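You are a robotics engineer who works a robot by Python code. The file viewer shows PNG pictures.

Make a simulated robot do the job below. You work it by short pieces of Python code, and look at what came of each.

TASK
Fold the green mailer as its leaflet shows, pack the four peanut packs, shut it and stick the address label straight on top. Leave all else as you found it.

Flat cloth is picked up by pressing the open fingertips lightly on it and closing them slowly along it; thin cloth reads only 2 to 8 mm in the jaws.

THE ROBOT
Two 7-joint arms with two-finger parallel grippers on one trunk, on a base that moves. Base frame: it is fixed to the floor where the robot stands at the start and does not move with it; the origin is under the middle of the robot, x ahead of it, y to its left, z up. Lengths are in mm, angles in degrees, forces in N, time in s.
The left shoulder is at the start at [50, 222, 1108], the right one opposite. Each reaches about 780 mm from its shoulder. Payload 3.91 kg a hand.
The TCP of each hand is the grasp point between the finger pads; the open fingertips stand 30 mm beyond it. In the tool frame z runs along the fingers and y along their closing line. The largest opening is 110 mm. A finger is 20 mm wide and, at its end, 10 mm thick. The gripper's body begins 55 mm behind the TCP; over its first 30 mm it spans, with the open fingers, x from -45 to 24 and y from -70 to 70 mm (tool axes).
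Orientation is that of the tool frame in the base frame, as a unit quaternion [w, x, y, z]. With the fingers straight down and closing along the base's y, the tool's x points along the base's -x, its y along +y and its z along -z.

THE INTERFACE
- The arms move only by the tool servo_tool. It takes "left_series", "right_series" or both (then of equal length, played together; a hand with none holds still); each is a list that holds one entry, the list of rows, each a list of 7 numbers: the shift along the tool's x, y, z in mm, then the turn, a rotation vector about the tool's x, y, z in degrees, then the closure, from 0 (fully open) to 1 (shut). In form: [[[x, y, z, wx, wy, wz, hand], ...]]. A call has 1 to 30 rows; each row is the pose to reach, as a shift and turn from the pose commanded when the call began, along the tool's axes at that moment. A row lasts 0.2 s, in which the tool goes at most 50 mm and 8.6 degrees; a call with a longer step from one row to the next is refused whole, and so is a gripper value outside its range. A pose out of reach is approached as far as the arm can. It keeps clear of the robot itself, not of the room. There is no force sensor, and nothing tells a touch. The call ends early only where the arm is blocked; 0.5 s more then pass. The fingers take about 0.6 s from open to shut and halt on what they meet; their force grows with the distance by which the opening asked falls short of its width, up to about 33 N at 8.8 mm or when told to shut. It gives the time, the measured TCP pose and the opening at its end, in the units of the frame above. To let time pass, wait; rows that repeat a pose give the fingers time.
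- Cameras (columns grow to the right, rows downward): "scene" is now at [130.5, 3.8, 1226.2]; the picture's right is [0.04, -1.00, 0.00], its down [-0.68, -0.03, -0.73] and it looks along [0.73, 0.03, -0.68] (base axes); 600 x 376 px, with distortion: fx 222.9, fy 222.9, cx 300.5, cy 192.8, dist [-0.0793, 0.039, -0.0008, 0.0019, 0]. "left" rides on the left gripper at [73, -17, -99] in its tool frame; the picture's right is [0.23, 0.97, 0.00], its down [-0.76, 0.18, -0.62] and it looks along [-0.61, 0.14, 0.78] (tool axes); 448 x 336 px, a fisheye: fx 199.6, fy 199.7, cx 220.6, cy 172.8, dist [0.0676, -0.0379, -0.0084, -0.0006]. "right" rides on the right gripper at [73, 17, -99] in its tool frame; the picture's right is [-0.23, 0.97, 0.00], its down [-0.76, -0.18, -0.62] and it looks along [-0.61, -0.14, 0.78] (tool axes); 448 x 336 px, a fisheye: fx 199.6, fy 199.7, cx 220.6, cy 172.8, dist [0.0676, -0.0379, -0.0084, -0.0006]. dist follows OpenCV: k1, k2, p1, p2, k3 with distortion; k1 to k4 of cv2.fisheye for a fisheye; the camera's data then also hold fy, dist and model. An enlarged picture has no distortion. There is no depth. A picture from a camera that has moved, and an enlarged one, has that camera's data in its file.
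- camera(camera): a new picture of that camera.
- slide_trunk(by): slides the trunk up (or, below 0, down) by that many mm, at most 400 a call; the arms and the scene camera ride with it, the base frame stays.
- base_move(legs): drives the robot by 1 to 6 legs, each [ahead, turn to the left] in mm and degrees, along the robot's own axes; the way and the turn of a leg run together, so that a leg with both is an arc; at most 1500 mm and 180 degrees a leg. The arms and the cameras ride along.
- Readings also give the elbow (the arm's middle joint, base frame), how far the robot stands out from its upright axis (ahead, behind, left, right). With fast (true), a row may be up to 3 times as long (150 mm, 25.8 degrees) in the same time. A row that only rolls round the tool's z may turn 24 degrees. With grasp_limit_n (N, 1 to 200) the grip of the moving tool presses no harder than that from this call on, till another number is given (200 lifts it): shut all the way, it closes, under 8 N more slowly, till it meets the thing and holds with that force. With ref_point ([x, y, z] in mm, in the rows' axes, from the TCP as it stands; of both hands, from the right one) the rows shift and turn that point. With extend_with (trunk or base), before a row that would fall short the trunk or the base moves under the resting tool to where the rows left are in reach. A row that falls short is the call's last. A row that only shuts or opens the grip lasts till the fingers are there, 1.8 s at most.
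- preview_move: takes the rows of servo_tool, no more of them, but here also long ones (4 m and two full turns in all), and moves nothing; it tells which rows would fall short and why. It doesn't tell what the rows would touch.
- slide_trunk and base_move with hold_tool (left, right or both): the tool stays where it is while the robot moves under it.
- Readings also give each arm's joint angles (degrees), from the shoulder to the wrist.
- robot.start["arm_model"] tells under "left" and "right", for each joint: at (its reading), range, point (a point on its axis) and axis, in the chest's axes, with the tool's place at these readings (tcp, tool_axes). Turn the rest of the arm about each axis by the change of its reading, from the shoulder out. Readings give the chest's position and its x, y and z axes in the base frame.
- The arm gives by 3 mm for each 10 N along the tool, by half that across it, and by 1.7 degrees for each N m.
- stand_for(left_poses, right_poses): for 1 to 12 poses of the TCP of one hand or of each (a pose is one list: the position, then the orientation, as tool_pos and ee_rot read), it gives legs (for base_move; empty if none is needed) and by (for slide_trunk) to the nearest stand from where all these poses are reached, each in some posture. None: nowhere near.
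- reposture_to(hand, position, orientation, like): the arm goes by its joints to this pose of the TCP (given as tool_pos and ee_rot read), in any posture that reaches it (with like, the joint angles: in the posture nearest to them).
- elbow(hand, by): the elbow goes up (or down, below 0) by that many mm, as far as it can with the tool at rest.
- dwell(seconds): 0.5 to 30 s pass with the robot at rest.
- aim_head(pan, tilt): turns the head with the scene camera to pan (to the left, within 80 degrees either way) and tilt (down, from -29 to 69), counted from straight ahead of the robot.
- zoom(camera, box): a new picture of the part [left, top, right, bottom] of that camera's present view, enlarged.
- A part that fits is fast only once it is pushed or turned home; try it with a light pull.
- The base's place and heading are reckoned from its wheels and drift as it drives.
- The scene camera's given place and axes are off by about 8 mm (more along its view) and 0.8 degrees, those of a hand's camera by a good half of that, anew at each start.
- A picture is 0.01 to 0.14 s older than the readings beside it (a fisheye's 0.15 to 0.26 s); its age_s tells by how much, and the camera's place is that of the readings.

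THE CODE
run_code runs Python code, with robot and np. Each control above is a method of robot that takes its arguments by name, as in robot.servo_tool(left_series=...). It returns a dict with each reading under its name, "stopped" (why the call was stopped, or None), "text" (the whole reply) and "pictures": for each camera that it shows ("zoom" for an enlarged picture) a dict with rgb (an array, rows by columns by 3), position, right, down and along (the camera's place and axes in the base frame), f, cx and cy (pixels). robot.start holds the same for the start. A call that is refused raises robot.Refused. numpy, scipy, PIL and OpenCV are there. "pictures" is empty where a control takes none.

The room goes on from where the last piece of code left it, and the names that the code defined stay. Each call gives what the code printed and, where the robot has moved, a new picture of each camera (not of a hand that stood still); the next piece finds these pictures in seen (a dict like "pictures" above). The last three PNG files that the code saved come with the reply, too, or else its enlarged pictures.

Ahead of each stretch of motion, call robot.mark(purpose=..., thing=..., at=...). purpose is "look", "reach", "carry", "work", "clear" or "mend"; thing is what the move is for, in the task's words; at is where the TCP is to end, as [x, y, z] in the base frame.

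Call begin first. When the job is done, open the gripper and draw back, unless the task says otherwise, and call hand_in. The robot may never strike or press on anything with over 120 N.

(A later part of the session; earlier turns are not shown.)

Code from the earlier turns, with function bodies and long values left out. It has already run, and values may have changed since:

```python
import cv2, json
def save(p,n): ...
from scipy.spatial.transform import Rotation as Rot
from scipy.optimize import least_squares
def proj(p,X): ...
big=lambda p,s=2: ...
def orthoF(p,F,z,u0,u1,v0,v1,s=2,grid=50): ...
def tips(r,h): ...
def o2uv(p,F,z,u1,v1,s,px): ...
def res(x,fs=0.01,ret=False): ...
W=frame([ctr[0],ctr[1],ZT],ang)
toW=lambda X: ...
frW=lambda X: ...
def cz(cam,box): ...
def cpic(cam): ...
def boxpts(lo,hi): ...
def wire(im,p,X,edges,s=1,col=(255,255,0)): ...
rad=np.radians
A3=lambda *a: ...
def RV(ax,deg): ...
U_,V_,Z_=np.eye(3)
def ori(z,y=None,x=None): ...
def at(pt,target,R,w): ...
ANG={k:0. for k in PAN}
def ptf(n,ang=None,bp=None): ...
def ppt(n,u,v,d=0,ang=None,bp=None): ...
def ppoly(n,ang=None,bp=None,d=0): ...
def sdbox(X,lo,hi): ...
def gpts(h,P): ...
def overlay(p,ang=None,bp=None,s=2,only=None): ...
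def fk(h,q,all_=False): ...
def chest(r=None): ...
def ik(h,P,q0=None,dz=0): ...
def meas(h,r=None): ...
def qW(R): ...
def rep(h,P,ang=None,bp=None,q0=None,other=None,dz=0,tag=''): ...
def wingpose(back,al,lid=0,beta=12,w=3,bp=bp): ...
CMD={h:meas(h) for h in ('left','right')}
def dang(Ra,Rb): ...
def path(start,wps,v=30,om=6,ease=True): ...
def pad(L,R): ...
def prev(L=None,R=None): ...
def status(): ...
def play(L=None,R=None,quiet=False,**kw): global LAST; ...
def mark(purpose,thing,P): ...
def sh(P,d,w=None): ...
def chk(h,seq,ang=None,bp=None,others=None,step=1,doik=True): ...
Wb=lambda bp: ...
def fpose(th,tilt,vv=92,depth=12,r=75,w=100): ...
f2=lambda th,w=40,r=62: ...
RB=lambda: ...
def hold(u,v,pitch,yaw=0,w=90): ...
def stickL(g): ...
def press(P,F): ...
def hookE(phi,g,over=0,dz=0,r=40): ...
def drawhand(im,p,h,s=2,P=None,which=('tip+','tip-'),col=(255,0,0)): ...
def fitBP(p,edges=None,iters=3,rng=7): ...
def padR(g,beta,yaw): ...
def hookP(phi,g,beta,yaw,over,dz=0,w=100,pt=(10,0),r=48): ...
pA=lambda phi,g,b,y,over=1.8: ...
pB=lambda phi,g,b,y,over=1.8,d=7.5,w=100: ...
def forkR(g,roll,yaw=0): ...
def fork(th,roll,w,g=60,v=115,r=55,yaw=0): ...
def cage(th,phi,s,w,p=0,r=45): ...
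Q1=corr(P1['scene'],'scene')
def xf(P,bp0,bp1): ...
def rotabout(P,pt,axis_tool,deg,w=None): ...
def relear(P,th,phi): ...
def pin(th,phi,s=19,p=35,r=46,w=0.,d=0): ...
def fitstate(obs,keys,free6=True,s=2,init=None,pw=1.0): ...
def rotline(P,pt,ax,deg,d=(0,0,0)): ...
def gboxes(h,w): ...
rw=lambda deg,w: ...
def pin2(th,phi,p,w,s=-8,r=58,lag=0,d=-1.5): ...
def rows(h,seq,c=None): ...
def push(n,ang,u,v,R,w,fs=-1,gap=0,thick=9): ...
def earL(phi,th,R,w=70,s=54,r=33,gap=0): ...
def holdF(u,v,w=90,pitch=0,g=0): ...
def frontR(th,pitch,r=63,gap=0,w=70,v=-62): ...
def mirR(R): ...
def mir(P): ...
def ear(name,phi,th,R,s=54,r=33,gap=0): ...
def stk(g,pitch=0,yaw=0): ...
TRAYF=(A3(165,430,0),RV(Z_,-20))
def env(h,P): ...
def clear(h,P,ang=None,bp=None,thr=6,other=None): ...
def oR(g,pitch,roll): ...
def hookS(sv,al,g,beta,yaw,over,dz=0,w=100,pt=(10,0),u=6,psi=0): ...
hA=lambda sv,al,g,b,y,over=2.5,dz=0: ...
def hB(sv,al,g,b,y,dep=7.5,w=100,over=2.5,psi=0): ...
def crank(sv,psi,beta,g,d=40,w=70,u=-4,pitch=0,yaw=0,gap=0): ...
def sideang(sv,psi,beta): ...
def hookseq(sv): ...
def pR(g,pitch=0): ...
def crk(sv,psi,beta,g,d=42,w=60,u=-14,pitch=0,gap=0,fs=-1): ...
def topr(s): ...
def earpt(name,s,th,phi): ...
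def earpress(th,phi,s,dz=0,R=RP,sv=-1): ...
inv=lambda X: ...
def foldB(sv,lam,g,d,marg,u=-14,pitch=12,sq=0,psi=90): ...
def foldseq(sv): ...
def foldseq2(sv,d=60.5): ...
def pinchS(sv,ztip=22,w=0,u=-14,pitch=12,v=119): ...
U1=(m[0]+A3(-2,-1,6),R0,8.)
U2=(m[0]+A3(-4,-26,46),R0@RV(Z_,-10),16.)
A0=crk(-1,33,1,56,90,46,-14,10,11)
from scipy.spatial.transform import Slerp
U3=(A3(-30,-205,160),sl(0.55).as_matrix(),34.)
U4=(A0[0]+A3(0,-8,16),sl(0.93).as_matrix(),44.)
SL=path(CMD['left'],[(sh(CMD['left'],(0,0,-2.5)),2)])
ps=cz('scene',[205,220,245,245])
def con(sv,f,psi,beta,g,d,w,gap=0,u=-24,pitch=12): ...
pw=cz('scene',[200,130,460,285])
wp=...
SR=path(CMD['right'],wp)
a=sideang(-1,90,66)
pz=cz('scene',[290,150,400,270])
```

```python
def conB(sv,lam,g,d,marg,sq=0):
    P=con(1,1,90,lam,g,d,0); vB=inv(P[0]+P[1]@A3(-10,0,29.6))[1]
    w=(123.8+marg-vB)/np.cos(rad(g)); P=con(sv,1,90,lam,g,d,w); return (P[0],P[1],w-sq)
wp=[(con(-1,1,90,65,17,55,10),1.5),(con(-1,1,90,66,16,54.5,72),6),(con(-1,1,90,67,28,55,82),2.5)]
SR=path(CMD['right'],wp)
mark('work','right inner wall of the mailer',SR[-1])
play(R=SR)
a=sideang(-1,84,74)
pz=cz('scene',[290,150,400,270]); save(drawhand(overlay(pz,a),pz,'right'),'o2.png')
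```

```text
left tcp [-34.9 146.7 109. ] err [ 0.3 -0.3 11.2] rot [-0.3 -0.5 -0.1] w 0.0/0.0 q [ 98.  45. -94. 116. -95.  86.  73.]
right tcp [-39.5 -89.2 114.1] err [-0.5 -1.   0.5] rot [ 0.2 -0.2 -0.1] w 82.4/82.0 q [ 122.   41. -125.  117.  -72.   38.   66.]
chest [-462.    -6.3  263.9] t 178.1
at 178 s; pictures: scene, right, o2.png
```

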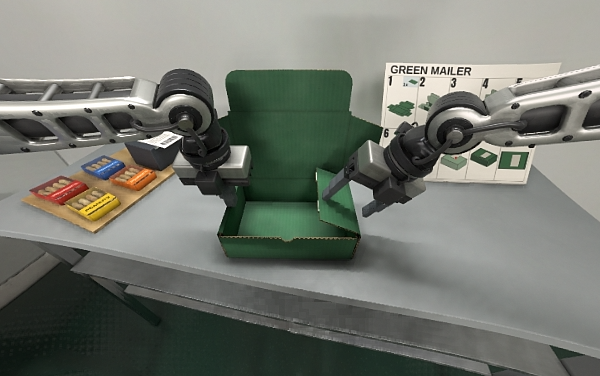

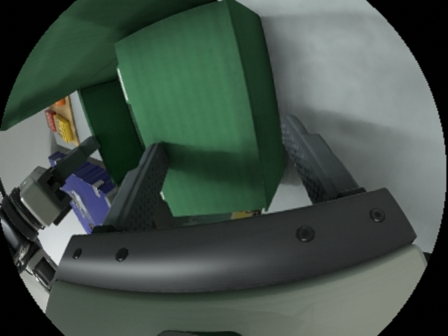

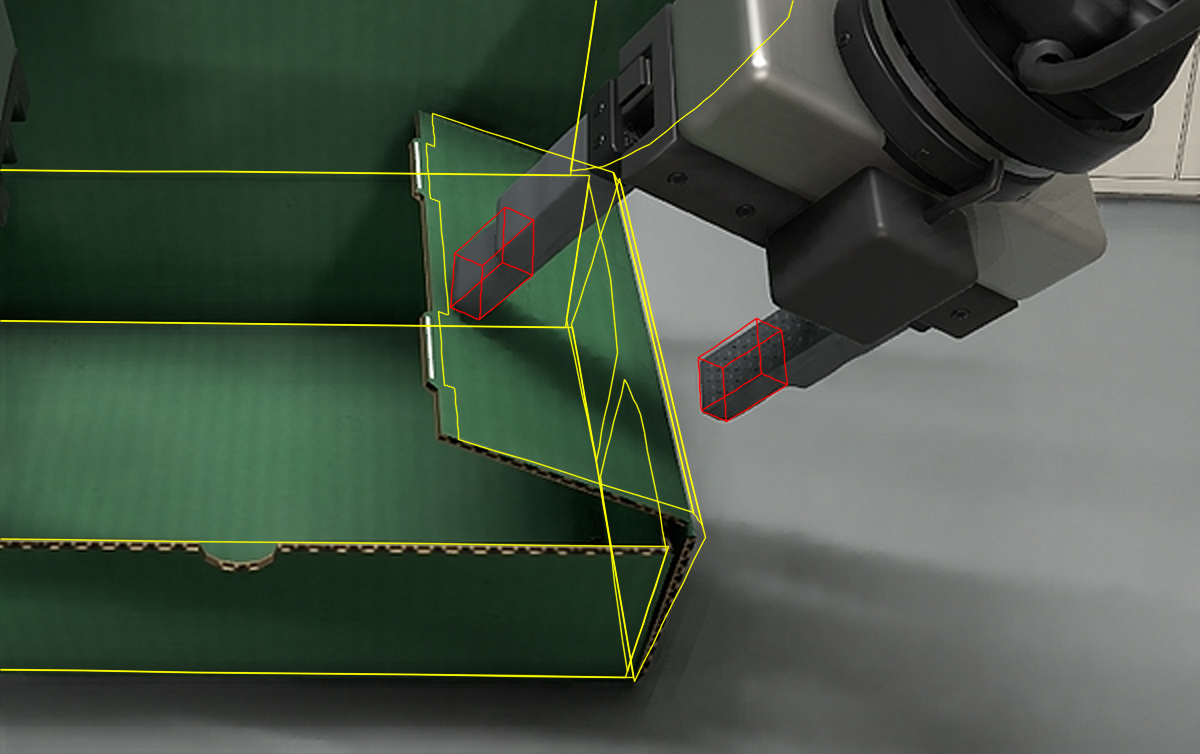

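```python
wp=[(conB(-1,82,21,56,1.5),3),(conB(-1,101,9,56,1.5),2.5),(conB(-1,123,1,57,2),2.5),(conB(-1,146,0,61,2),2.5),(pinchS(-1,10,31,v=110.5),2.5)]
for P,n in wp: print(round(P[2],1),np.round(inv(P[0]+P[1]@A3(0,P[2]/2,30))),np.round(inv(P[0]+P[1]@A3(0,-P[2]/2,30))),clear('right',P,sideang(-1,90,160),thr=6,other=CMD['left']))
SR=path(CMD['right'],wp)
mark('work','right inner wall of the mailer',SR[-1])
play(R=SR)
a=sideang(-1,90,163)
pz=cz('scene',[290,170,400,270]); save(drawhand(overlay(pz,a),pz,'right'),'o2.png')
```

```text
67.2 [ -14. -126.   69.] [-14. -63.  93.] {'tip+/efR': 3.2, 'tip+/oR': 1.6, 'tip+/sR': 4.8}
64.3 [ -14. -126.   64.] [-14. -62.  74.] {'tip+/efR': 3.3, 'tip+/oR': 1.6, 'tip+/sR': 3.8}
58.1 [ -14. -126.   51.] [-14. -68.  52.] {'tip+/efR': 3.6, 'fin+/efR': 4.9, 'tip+/oR': 2.0, 'fin+/oR': 2.5, 'tip+/sR': 2.5, 'fin+/sR': 2.5}
45.4 [ -14. -126.   31.] [-14. -80.  31.] {'tip+/efR': 3.5, 'fin+/efR': 3.6, 'tip+/oR': 2.0, 'fin+/oR': 2.0, 'fin+/sR': 2.0}
31.0 [ -14. -126.   10.] [-14. -95.  10.] {'tip+/base': 5.9, 'tip-/base': 4.9, 'tip+/efR': 3.7, 'fin+/efR': 3.8, 'tip+/oR': 2.2, 'fin+/oR': 2.2, 'block/oR': 5.4, 'fin+/sR': 2.2, 'block/sR': 4.2, 'tip-/iR': -4.7, 'fin-/iR': 3.5, 'block/iR': 4.2}
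left tcp [-35.6 146.6 108.6] err [-0.4 -0.5 10.8] rot [-0.3 -0.5 -0.1] w 0.0/0.0 q [ 98.  45. -94. 116. -96.  85.  73.]
right tcp [-38.3 -76.8  41.2] err [0.9 2.5 1.9] rot [ 0.3 -0.4 -0.1] w 31.3/31.0 q [ 117.   18. -129.  110.  -87.   53.   84.]
chest [-462.    -5.9  263.9] t 180.9
at 181 s; pictures: scene, right, o2.png
```

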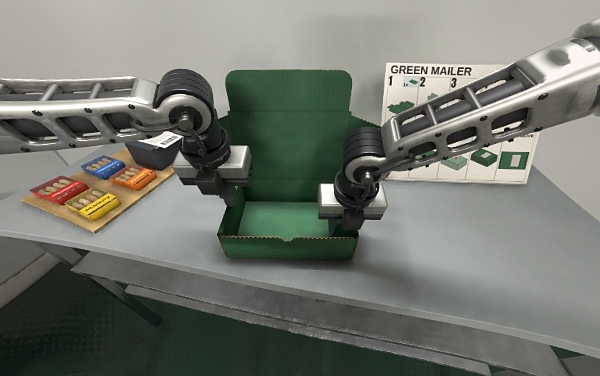

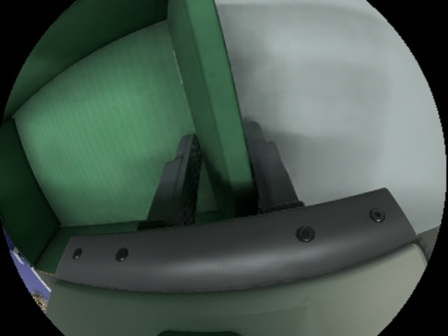

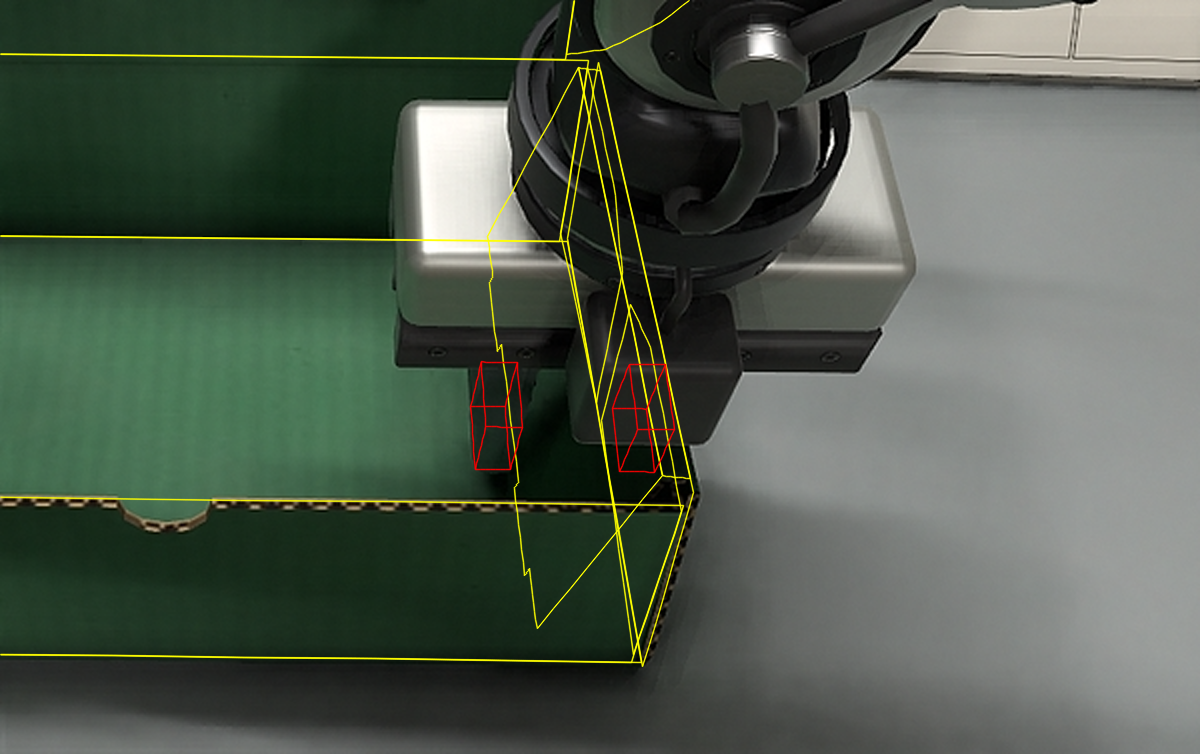

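```python
Pc=pinchS(-1,12.5,0,v=119)
SR=path(CMD['right'],[(pinchS(-1,12,17,v=115.3),2),(Pc,2.5)])+[Pc]
mark('work','right inner wall of the mailer',Pc)
play(R=SR)
pz=cz('scene',[335,220,375,245]); save(big(pz,2),'o2.png')
```

```text
left tcp [-35.5 146.5 108.6] err [-0.3 -0.5 10.8] rot [-0.2 -0.6 -0.1] w 0.0/0.0 q [ 98.  45. -94. 116. -96.  86.  73.]
right tcp [-39.  -87.8  42.3] err [-0.2  0.1  0.5] rot [-0.  -0.1 -0.1] w 8.7/0.0 q [ 118.   20. -129.  111.  -87.   53.   83.]
chest [-461.9   -6.2  263.9] t 182.5
at 183 s; pictures: scene, right, o2.png
```

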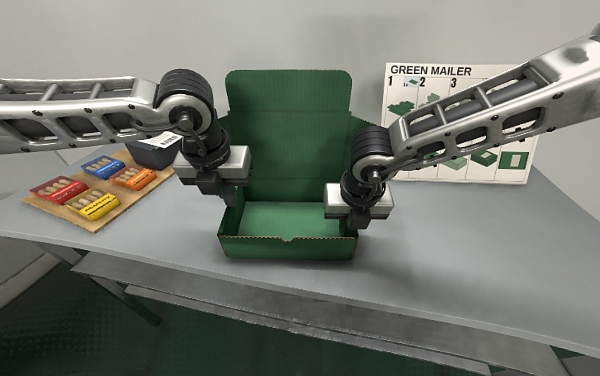

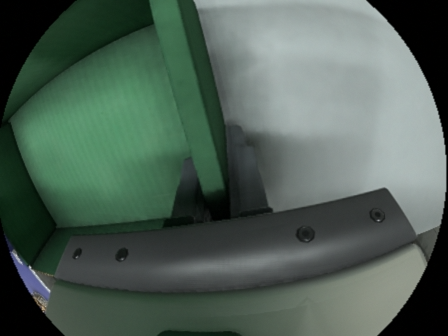

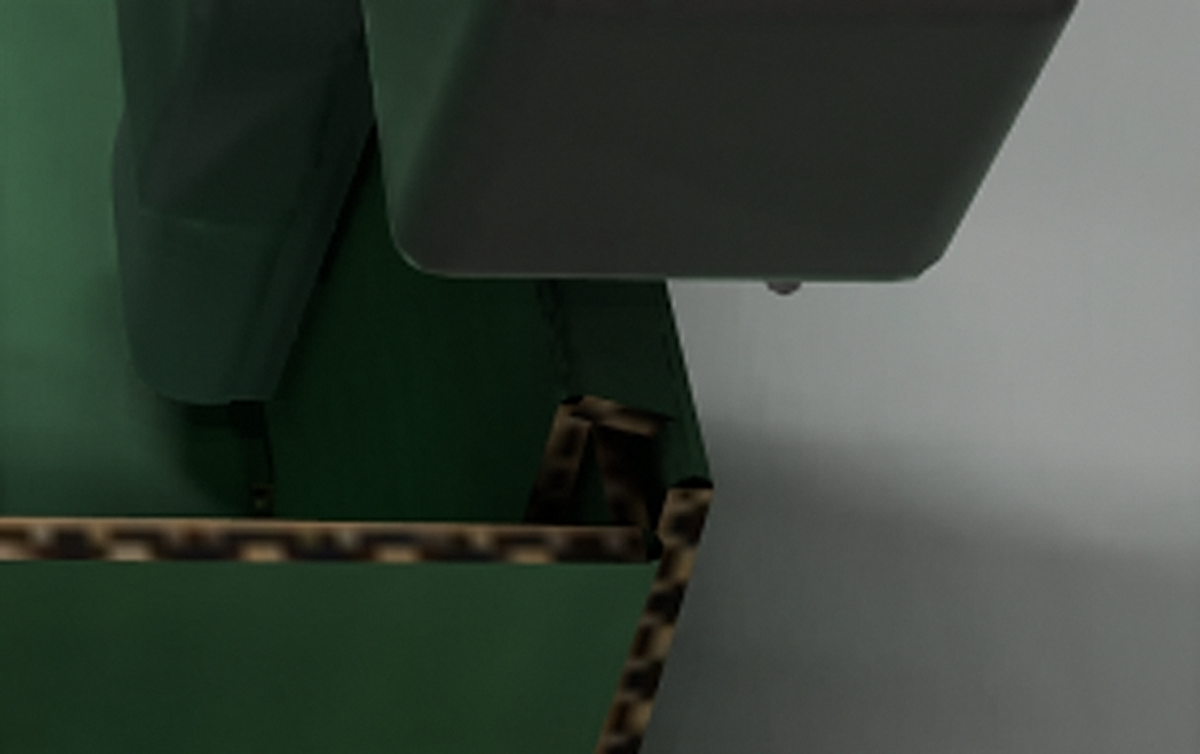

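```python
wp=[(pinchS(-1,5,4,v=119),3),(pinchS(-1,9,8,v=119),1.5),(pinchS(-1,20,24,v=118.5),1.5),(pinchS(-1,90,21,v=117.5,u=-10),3.5)]
SR=path(CMD['right'],wp)
mark('work','right inner wall of the mailer',SR[-1])
play(R=SR)
pz=cz('scene',[335,220,375,245]); save(big(pz,2),'o2.png')
pz=cz('scene',[310,180,380,255]); save(big(pz,2),'o3.png')
```

```text
left tcp [-35.5 146.5 108.6] err [-0.3 -0.5 10.8] rot [-0.2 -0.6 -0.1] w 0.0/0.0 q [ 98.  45. -94. 116. -96.  86.  73.]
right tcp [-33.6 -87.5 117.6] err [ 1.3 -1.2 -1.7] rot [ 0.1 -0.1  0.1] w 20.9/21.0 q [ 122.   25. -120.  110.  -78.   65.   75.]
chest [-461.8   -6.3  263.9] t 185.0
at 185 s; pictures: scene, right, o2.png, o3.png
```

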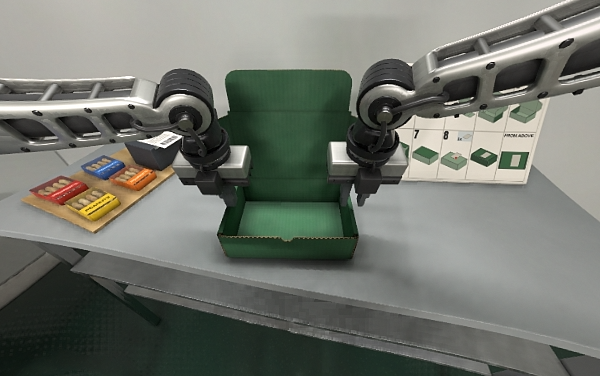

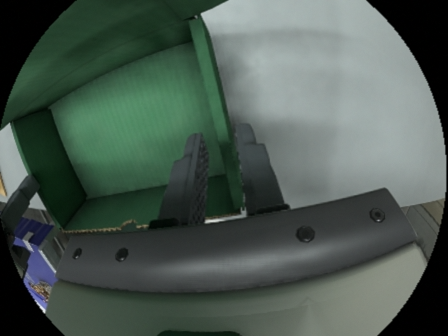

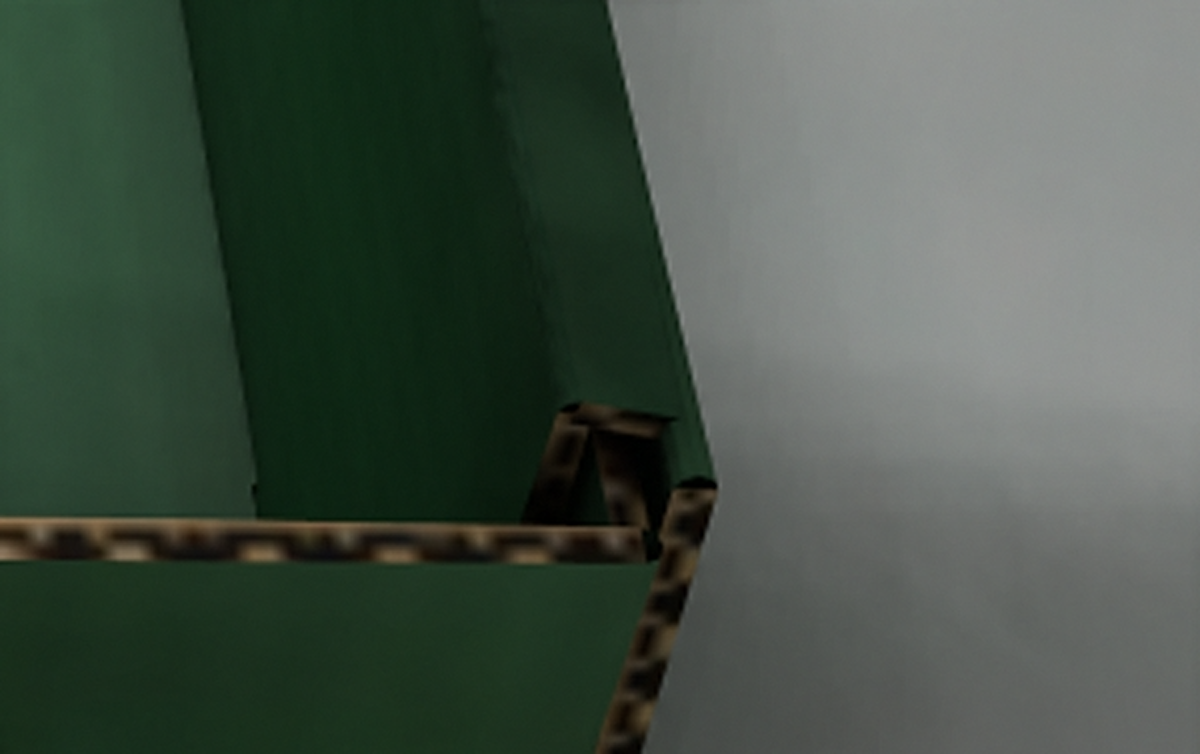

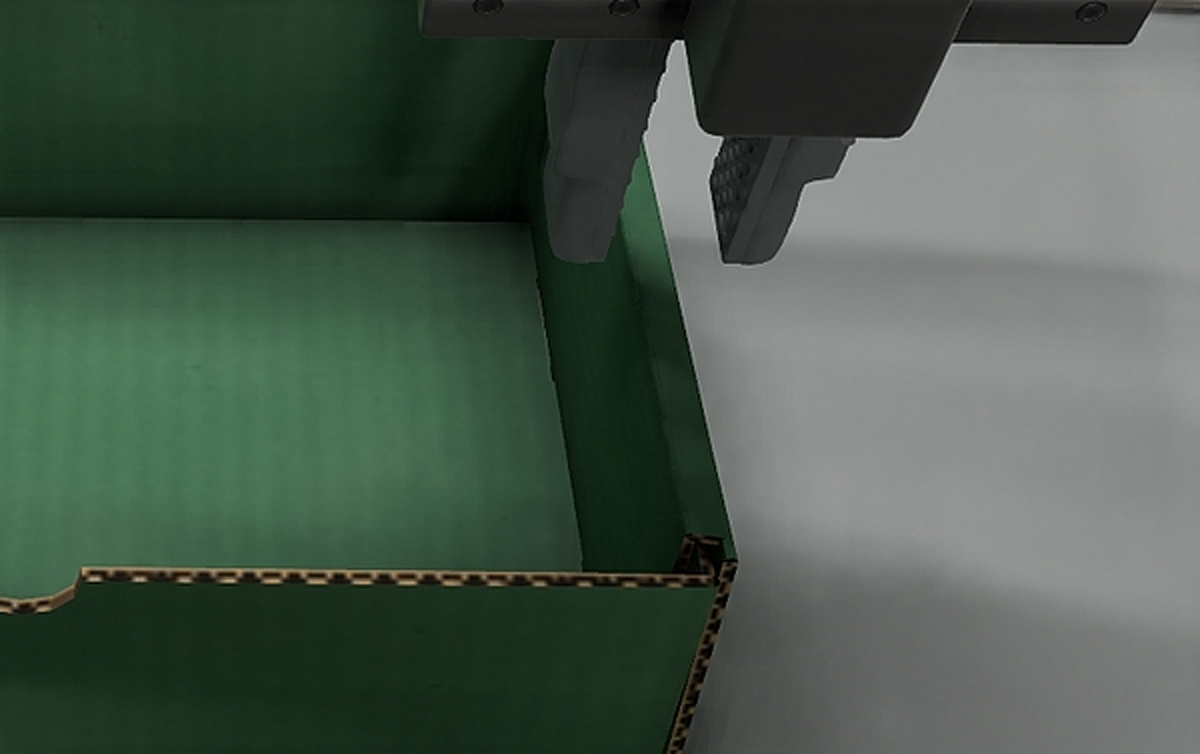

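```python
Pa=pinchS(-1,85,0,v=114,u=-4); Pb_=pinchS(-1,69,0,v=114,u=-4)
SR=path(CMD['right'],[(Pa,2),(Pb_,2.5)])
mark('work','top of the right inner wall',Pb_)
play(R=SR)
ANG.update(sideang(-1,90,180)); ANG.update(efR=90,ebR=90)
pz=cz('scene',[335,220,375,245]); save(big(pz,2),'o2.png')
pz=cz('scene',[320,195,360,235]); save(big(pz,2),'o3.png')
pl=cz('scene',[380,60,565,190]); save(big(pl,2),'o1.png')
```

```text
left tcp [-35.6 146.5 108.6] err [-0.4 -0.6 10.8] rot [-0.2 -0.8 -0.1] w 0.0/0.0 q [ 98.  45. -94. 116. -96.  85.  73.]
right tcp [-28.2 -80.5 107.8] err [0.9 2.1 9.5] rot [ 0.3 -0.6 -0.1] w 0.2/0.0 q [ 120.   24. -120.  108.  -80.   63.   76.]
chest [-463.4   -5.8  262.7] t 186.3
at 186 s; pictures: scene, right, o2.png, o3.png, o1.png
```

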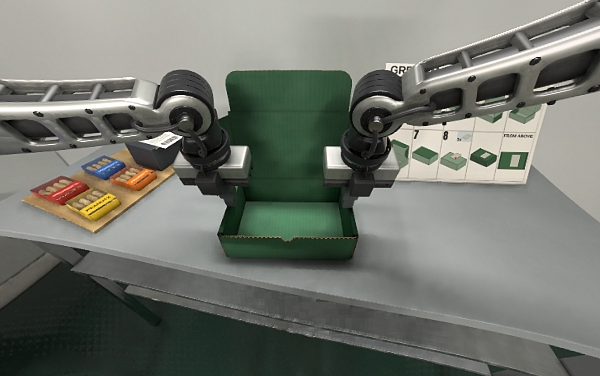

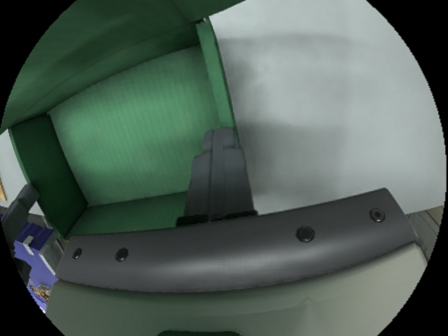

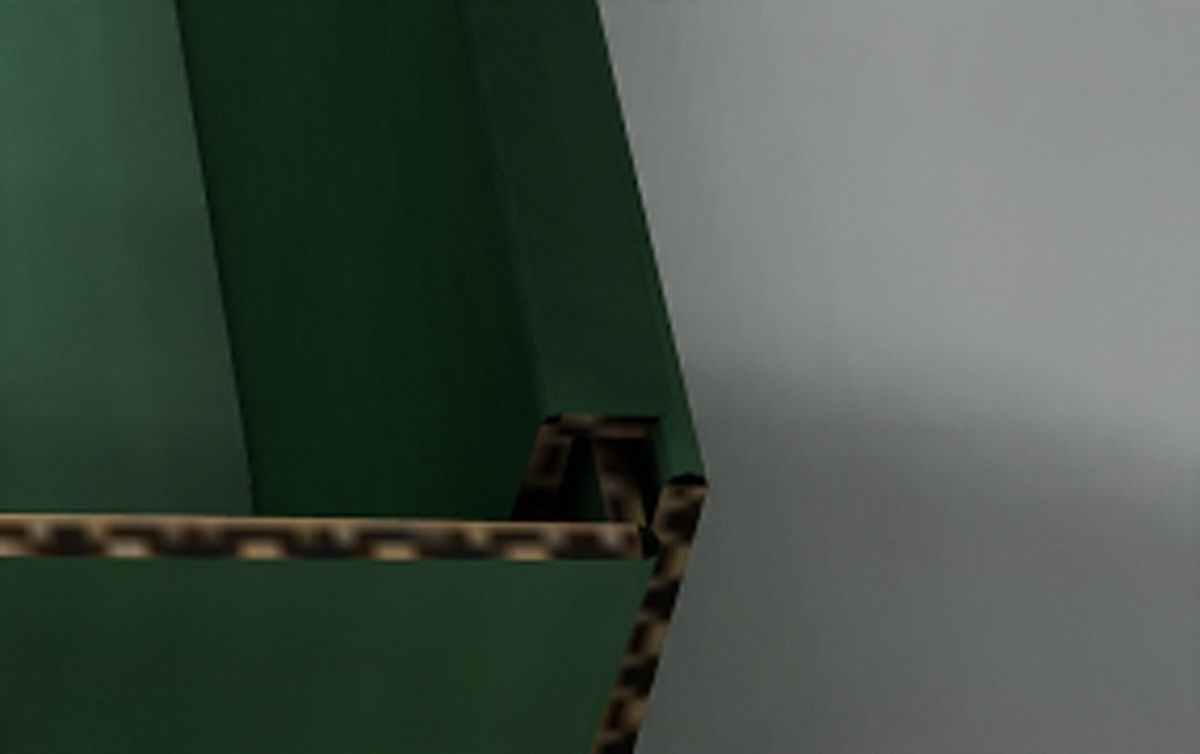

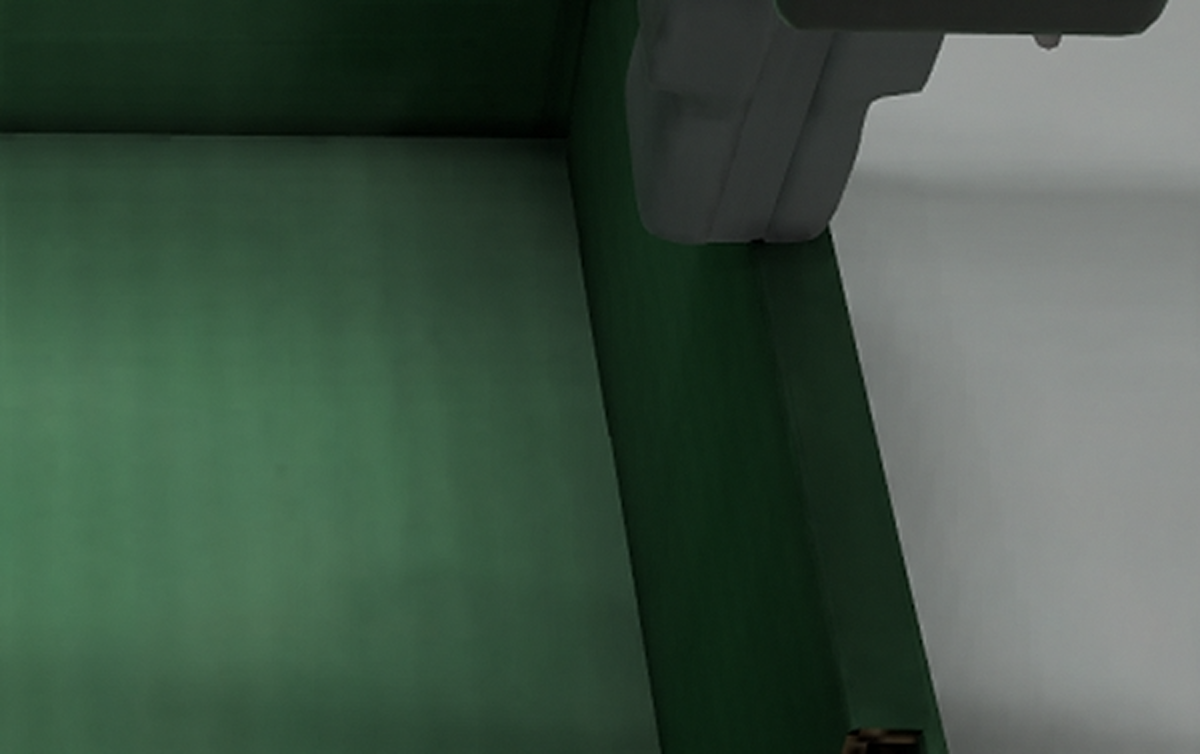

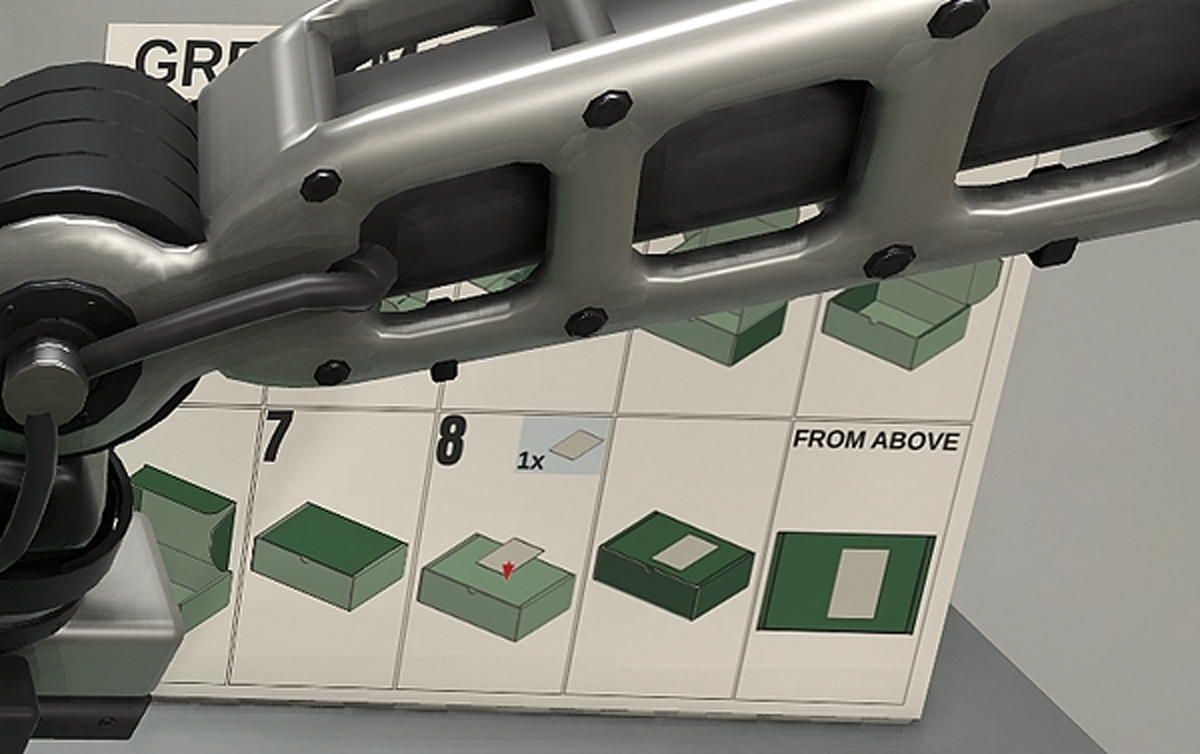

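```python
pt=cz('scene',[15,120,215,240]); save(big(pt,2),'o1.png')
pf=cz('scene',[455,135,545,190]); save(big(pf,2),'o2.png')
print(TRAYF)
im=orthoF(Q1,W,20,-120,360,300,760,2,50); save(im,'o3.png')
```

```text
(array([165., 430.,   0.]), array([[ 0.9,  0.3,  0. ],
       [-0.3,  0.9,  0. ],
       [ 0. ,  0. ,  1. ]]))
at 186 s; pictures: o1.png, o2.png, o3.png
```

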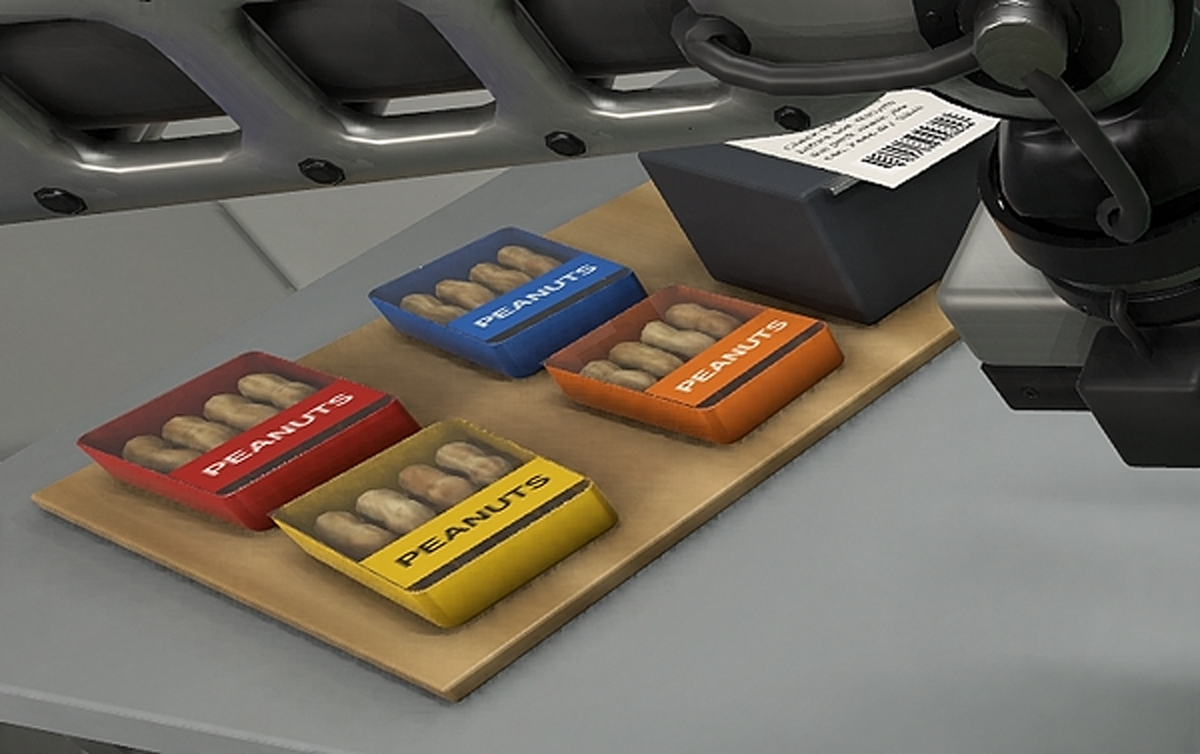

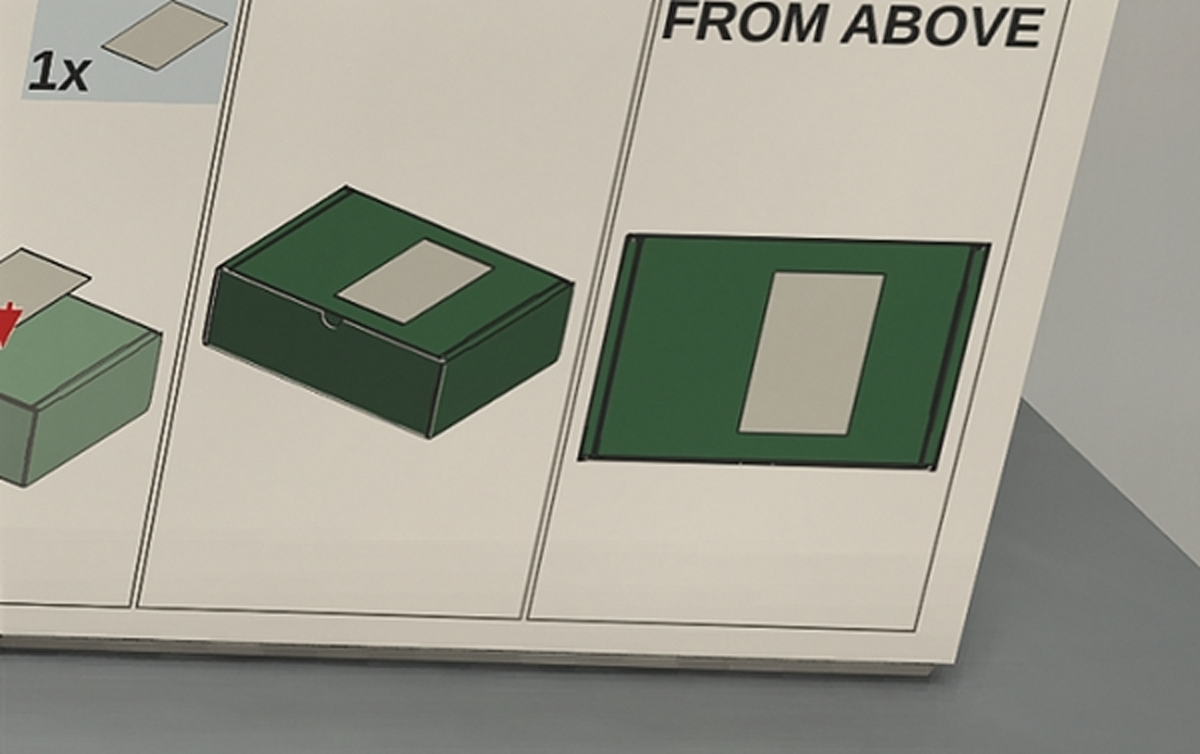

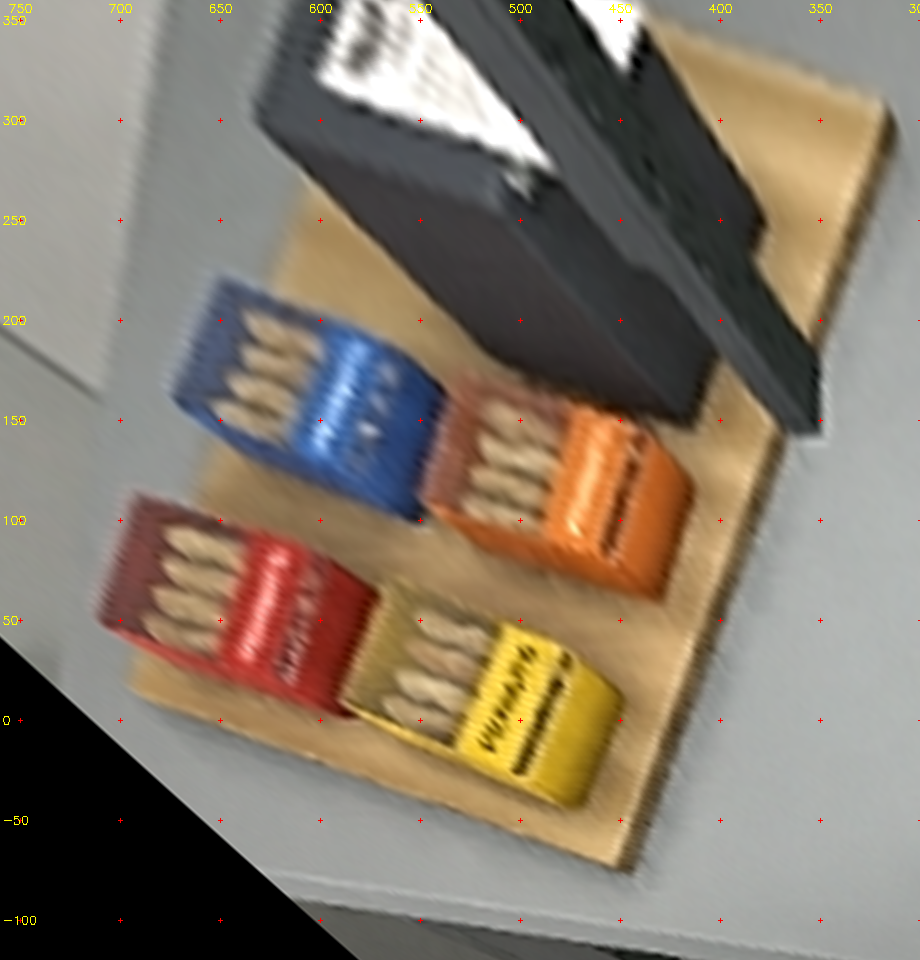

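```python
def pj(p,X,s=2): return (proj(p,frW(np.atleast_2d(X)))+.5)*s-.5
def onW(p,px,z,s=2):
    f=lambda x:(pj(p,A3(x[0],x[1],z),s)[0]-px)
    return np.r_[least_squares(f,[50,400]).x,z]
b=onW(pt,(455,703),0); print('tray corner',b,[ (z,np.round(pj(pt,b+A3(0,0,z))[0])) for z in (6,8,10)])
PK={'yellow':dict(nl=(272,517),fl=(455,417),fr=(590,482),nr=(422,592),bnr=(443,630),bfr=(619,522)),
    'red':dict(nl=(77,440),fl=(247,349),fr=(392,398),nr=(225,497),bnr=(255,533)),
    'orange':dict(nl=(543,365),fl=(676,283),fr=(826,320),nr=(703,410),bnr=(725,446),bfr=(848,360)),
    'blue':dict(nl=(368,294),fl=(503,226),fr=(630,271),nr=(490,346),bnr=(517,380))}
SG=dict(nl=(-1,1,1),fl=(1,1,1),fr=(1,-1,1),nr=(-1,-1,1),bnr=(-1,-1,0),bfr=(1,-1,0))
def pkpts(c,dim,k,zt=8): return A3(c[0],c[1],zt)+RV(Z_,c[2])@(A3(*SG[k])*A3(dim[0]/2,dim[1]/2,dim[2]))
def f(x):
    o=[]
    for i,(n,d) in enumerate(PK.items()):
        for k,px in d.items(): o+=list(pj(pt,pkpts(x[3+3*i:6+3*i],x[:3],k))[0]-px)
    return np.array(o)
r=least_squares(f,np.r_[60,85,30,[10,500,-20],[50,620,-20],[110,470,-20],[150,580,-20]]); print(np.round(r.x[:3],1),np.round(r.x[3:].reshape(4,3),1),'rms',r.fun.std())
PKP=dict(zip(PK,r.x[3:].reshape(4,3))); PKD=r.x[:3]
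H=cv2.getPerspectiveTransform(np.float32([(627,234),(991,243),(935,470),(578,461)]),np.float32([(80,123.8),(80,-123.8),(-80,-123.8),(-80,123.8)]))
print(cv2.perspectiveTransform(np.float32([[(775,271),(885,273),(848,436),(738,432)]]),H))
```

```text
tray corner [-64.5 467.9   0. ] [(6, array([444., 693.])), (8, array([441., 690.])), (10, array([437., 686.]))]
[65.3 95.1 19.9] [[ 12.1 517.2 -23.3]
 [ 55.9 638.8 -17.9]
 [116.  479.9 -17.5]
 [158.8 601.1 -21.8]] rms 2.443328058012359
[[[ 57.   17.9]
  [ 57.5 -57. ]
  [-57.3 -58.3]
  [-56.5  18. ]]]
at 186 s; pictures: none, as the robot has not moved
```

```python
pw=cz('scene',[200,55,380,165]); save(overlay(pw,None,None,2,['lid','tuck','wL','wR']),'o1.png')
def ppin(n,u,v,du,dv,sg,ang=None,w=0,bp=None,off=0):
    Rp,t=ptf(n,ang,bp); z=Rp@A3(du,dv,0); z/=np.linalg.norm(z); y=sg*Rp[:,2]; R=np.c_[np.cross(y,z),y,z]
    return at((0,0,30),Rp@A3(u,v,off)+t,R,w)
for io in (45,60):
  for sg in (1,-1):
    print('iota',io,'sg',sg); q=None
    for ph,ln in [(0,0),(40,5),(80,8),(116,8)]:
        a={'tuck':ph,'lid':ln}; P=ppin('tuck',333.3,-72,-np.cos(rad(io)),np.sin(rad(io)),sg,a)
        if ph==0: print(' x',P[1][:,0],'rot from now',round(dang(P[1],CMD['right'][1])))
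        q,e=ik('right',P,q); print('  ',ph,np.round(P[0]),np.round(q),round(e,1),{k:v for k,v in clear('right',P,a,thr=10,other=CMD['left']).items() if not k.endswith('tuck')})
```

```text
iota 45 sg 1
 x [-0.  -0.7 -0.7] rot from now 104
   0 [ 69. -59. 277.] [ 114.   27. -103.   65.  -31.   73.  122.] 0.0 {}
   40 [ 22. -60. 264.] [ 121.   47. -109.  111.  -72.   28.  131.] 0.0 {}
   80 [ -1. -61. 233.] [ 133.   39. -145.  130.  -40.  -40.   65.] 0.0 {}
   116 [  6. -61. 204.] [ 111.   34. -146.  118.  -69.  -71.   49.] 0.0 {}
iota 45 sg -1
 x [0.  0.7 0.7] rot from now 94
   0 [ 69. -59. 277.] [100.  27. -78.  65. -53.  81. -49.] 0.0 {}
   40 [ 22. -60. 264.] [ 93.  48. -75. 111. -89.  47. -44.] 0.0 {}
   80 [ -1. -61. 233.] [  54.   51.  -55.  130. -152.   31.  -41.] 0.0 {}
   116 [  6. -61. 204.] [  26.   37.  -39.  118. -163.   -3.  -82.] 0.0 {}
iota 60 sg 1
 x [-0.  -0.5 -0.9] rot from now 111
   0 [ 69. -64. 271.] [106.  34. -99.  70. -24.  65. 115.] 0.0 {}
   40 [ 26. -65. 260.] [105.  52. -96. 105. -46.  29.  96.] 0.0 {}
   80 [  5. -66. 232.] [ 80.  58. -83. 119. -67.   3.  65.] 0.0 {}
   116 [ 11. -65. 208.] [  82.   54. -101.  111. -115.  -31.   75.] 0.0 {'tip+/lid': 9.8}
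iota 60 sg -1
 x [0.  0.5 0.9] rot from now 99
   0 [ 69. -64. 271.] [ 90.  32. -69.  70. -49.  74. -53.] 0.0 {}
   40 [ 26. -65. 260.] [ 80.  49. -65. 105. -70.  43. -69.] 0.0 {}
   80 [  5. -66. 232.] [  64.   56.  -64.  119.  -87.   13. -100.] 0.0 {}
   116 [ 11. -65. 208.] [  70.   54.  -86.  111. -127.  -24.  -96.] 0.0 {'tip-/lid': 9.8}
at 186 s; pictures: o1.png
```

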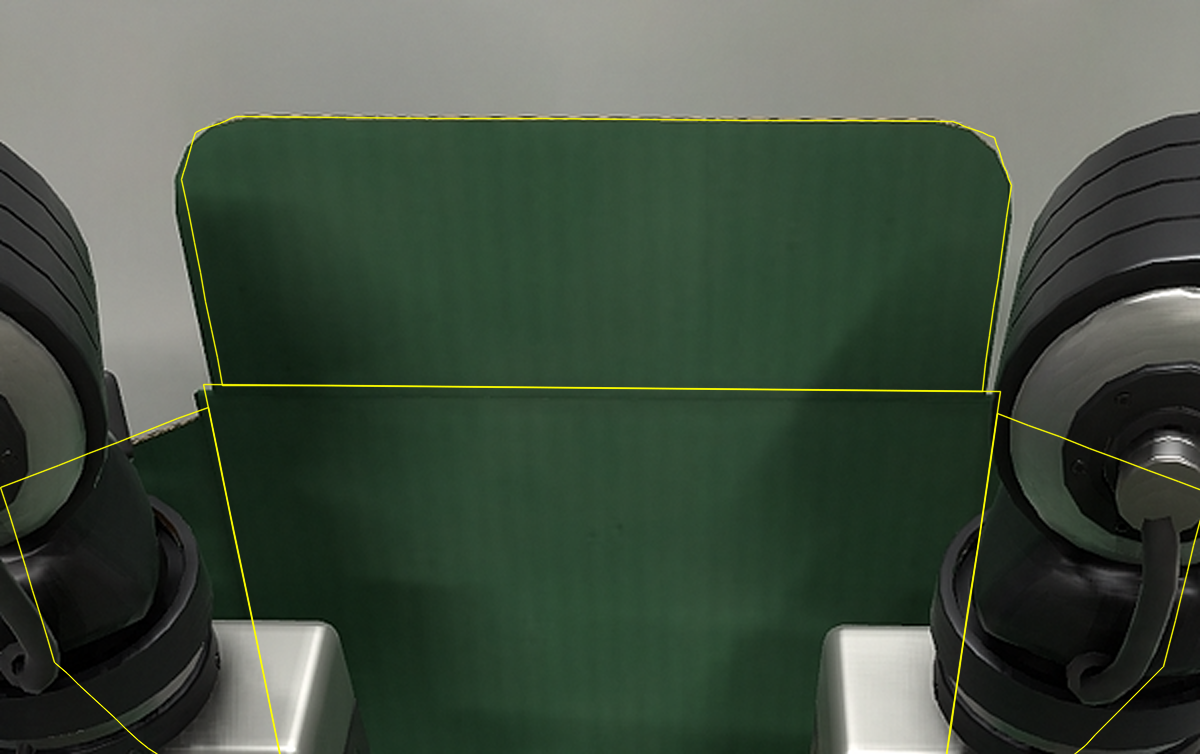

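```python
ANG.update(back=88.7,front=86.5)
def slp(Ra,Rb,t): return Slerp([0,1],Rot.from_matrix([Ra,Rb]))(t).as_matrix()
io=55; TK=lambda ph,ln,w=0,back=0,off=0: ppin('tuck',333.3+back*np.cos(rad(io)),-72-back*np.sin(rad(io)),-np.cos(rad(io)),np.sin(rad(io)),-1,{'tuck':ph,'lid':ln},w,None,off)
m=meas('right'); R0=CMD['right'][1]; T0=TK(0,0,38,62); T1=TK(0,0,30)
wp=[((m[0]+A3(0,-2,12),R0,2.),2),((A3(-12,-118,215),slp(R0,T0[1],0.42),20.),5.5),((T0[0]+A3(-22,-14,2),slp(R0,T0[1],0.88),36.),6),(T0,2),(T1,3)]
SR=path(CMD['right'],wp); chk('right',SR,None,others=[CMD['left']],step=2); print(len(SR))
SB=path(TK(0,0),[(TK(ph,ln),n) for ph,ln,n in [(20,6,3.5),(50,12,4.5),(85,14,4.5),(120,14,4.8)]]); print(len(SB))
prev(R=SR+[TK(0,0)]); 
try: prev(R=[T0,T1]+SB)
except Exception as e: print(e)
```

```text
0 tcp [-28.9 -82.5 104.9] q [ 120.   24. -120.  108.  -80.   64.   76.] err 0.0 {'tip+/efR': 5.6, 'tip+/oR': -3.4, 'tip+/sR': -4.3, 'tip-/sR': 0.3, 'tip+/iR': -2.8, 'tip-/iR': 0.3}
2 tcp [-27.7 -83.3 126.9] q [ 122.   25. -118.  108.  -77.   66.   73.] err 0.0 {}
4 tcp [-24.3 -93.7 154.7] q [ 124.   31. -116.  110.  -77.   64.   63.] err 0.0 {}
6 tcp [ -18.7 -108.6  186.1] q [ 124.   41. -112.  112.  -76.   61.   43.] err 0.0 {}
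8 tcp [ -11.7 -118.2  216.1] q [ 121.   48. -106.  110.  -70.   59.   23.] err 0.0 {}
10 tcp [   0.  -122.   249.3] q [ 118.   50. -100.  104.  -62.   61.    3.] err 0.0 {}
12 tcp [  17.1 -125.1  283.7] q [114.  49. -93.  95. -53.  65. -16.] err 0.0 {}
14 tcp [  36.1 -126.8  307.1] q [110.  45. -88.  83. -46.  71. -33.] err 0.0 {}
16 tcp [  56.4 -124.   310.5] q [105.  40. -83.  72. -41.  77. -49.] err 0.0 {}
18 tcp [  67.6 -106.7  306.1] q [103.  35. -82.  66. -40.  79. -56.] err 0.0 {}
20 tcp [ 66.  -72.4 281.5] q [100.  34. -83.  69. -41.  73. -55.] err 0.0 {}
21 tcp [ 65.4 -62.3 273.3] q [100.  33. -83.  70. -41.  71. -55.] err 0.0 {}
22
19
PREVIEW every row is in reach
PREVIEW every row is in reach
at 186 s; pictures: scene
```

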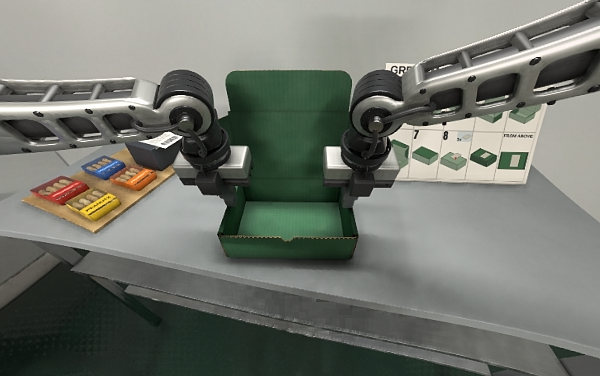

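```python
mark('reach','tuck flap of the mailer',T1)
play(R=SR)
pr=cpic('right'); save(drawhand(overlay(pr,None,only=['tuck']),pr,'right'),'o1.png')
pz=cz('scene',[310,180,380,255]); save(big(pz,2),'o3.png')
```

```text
left tcp [-35.5 146.4 108.6] err [-0.2 -0.6 10.8] rot [-0.1 -0.5 -0.1] w 0.0/0.0 q [ 98.  45. -94. 116. -96.  86.  73.]
right tcp [ 64.1 -62.7 273. ] err [-1.3 -0.4 -0.3] rot [0.1 0.2 0.2] w 30.0/30.0 q [100.  33. -84.  71. -40.  70. -55.]
chest [-461.5   -5.4  264.4] t 191.3
at 191 s; pictures: scene, right, o1.png, o3.png
```

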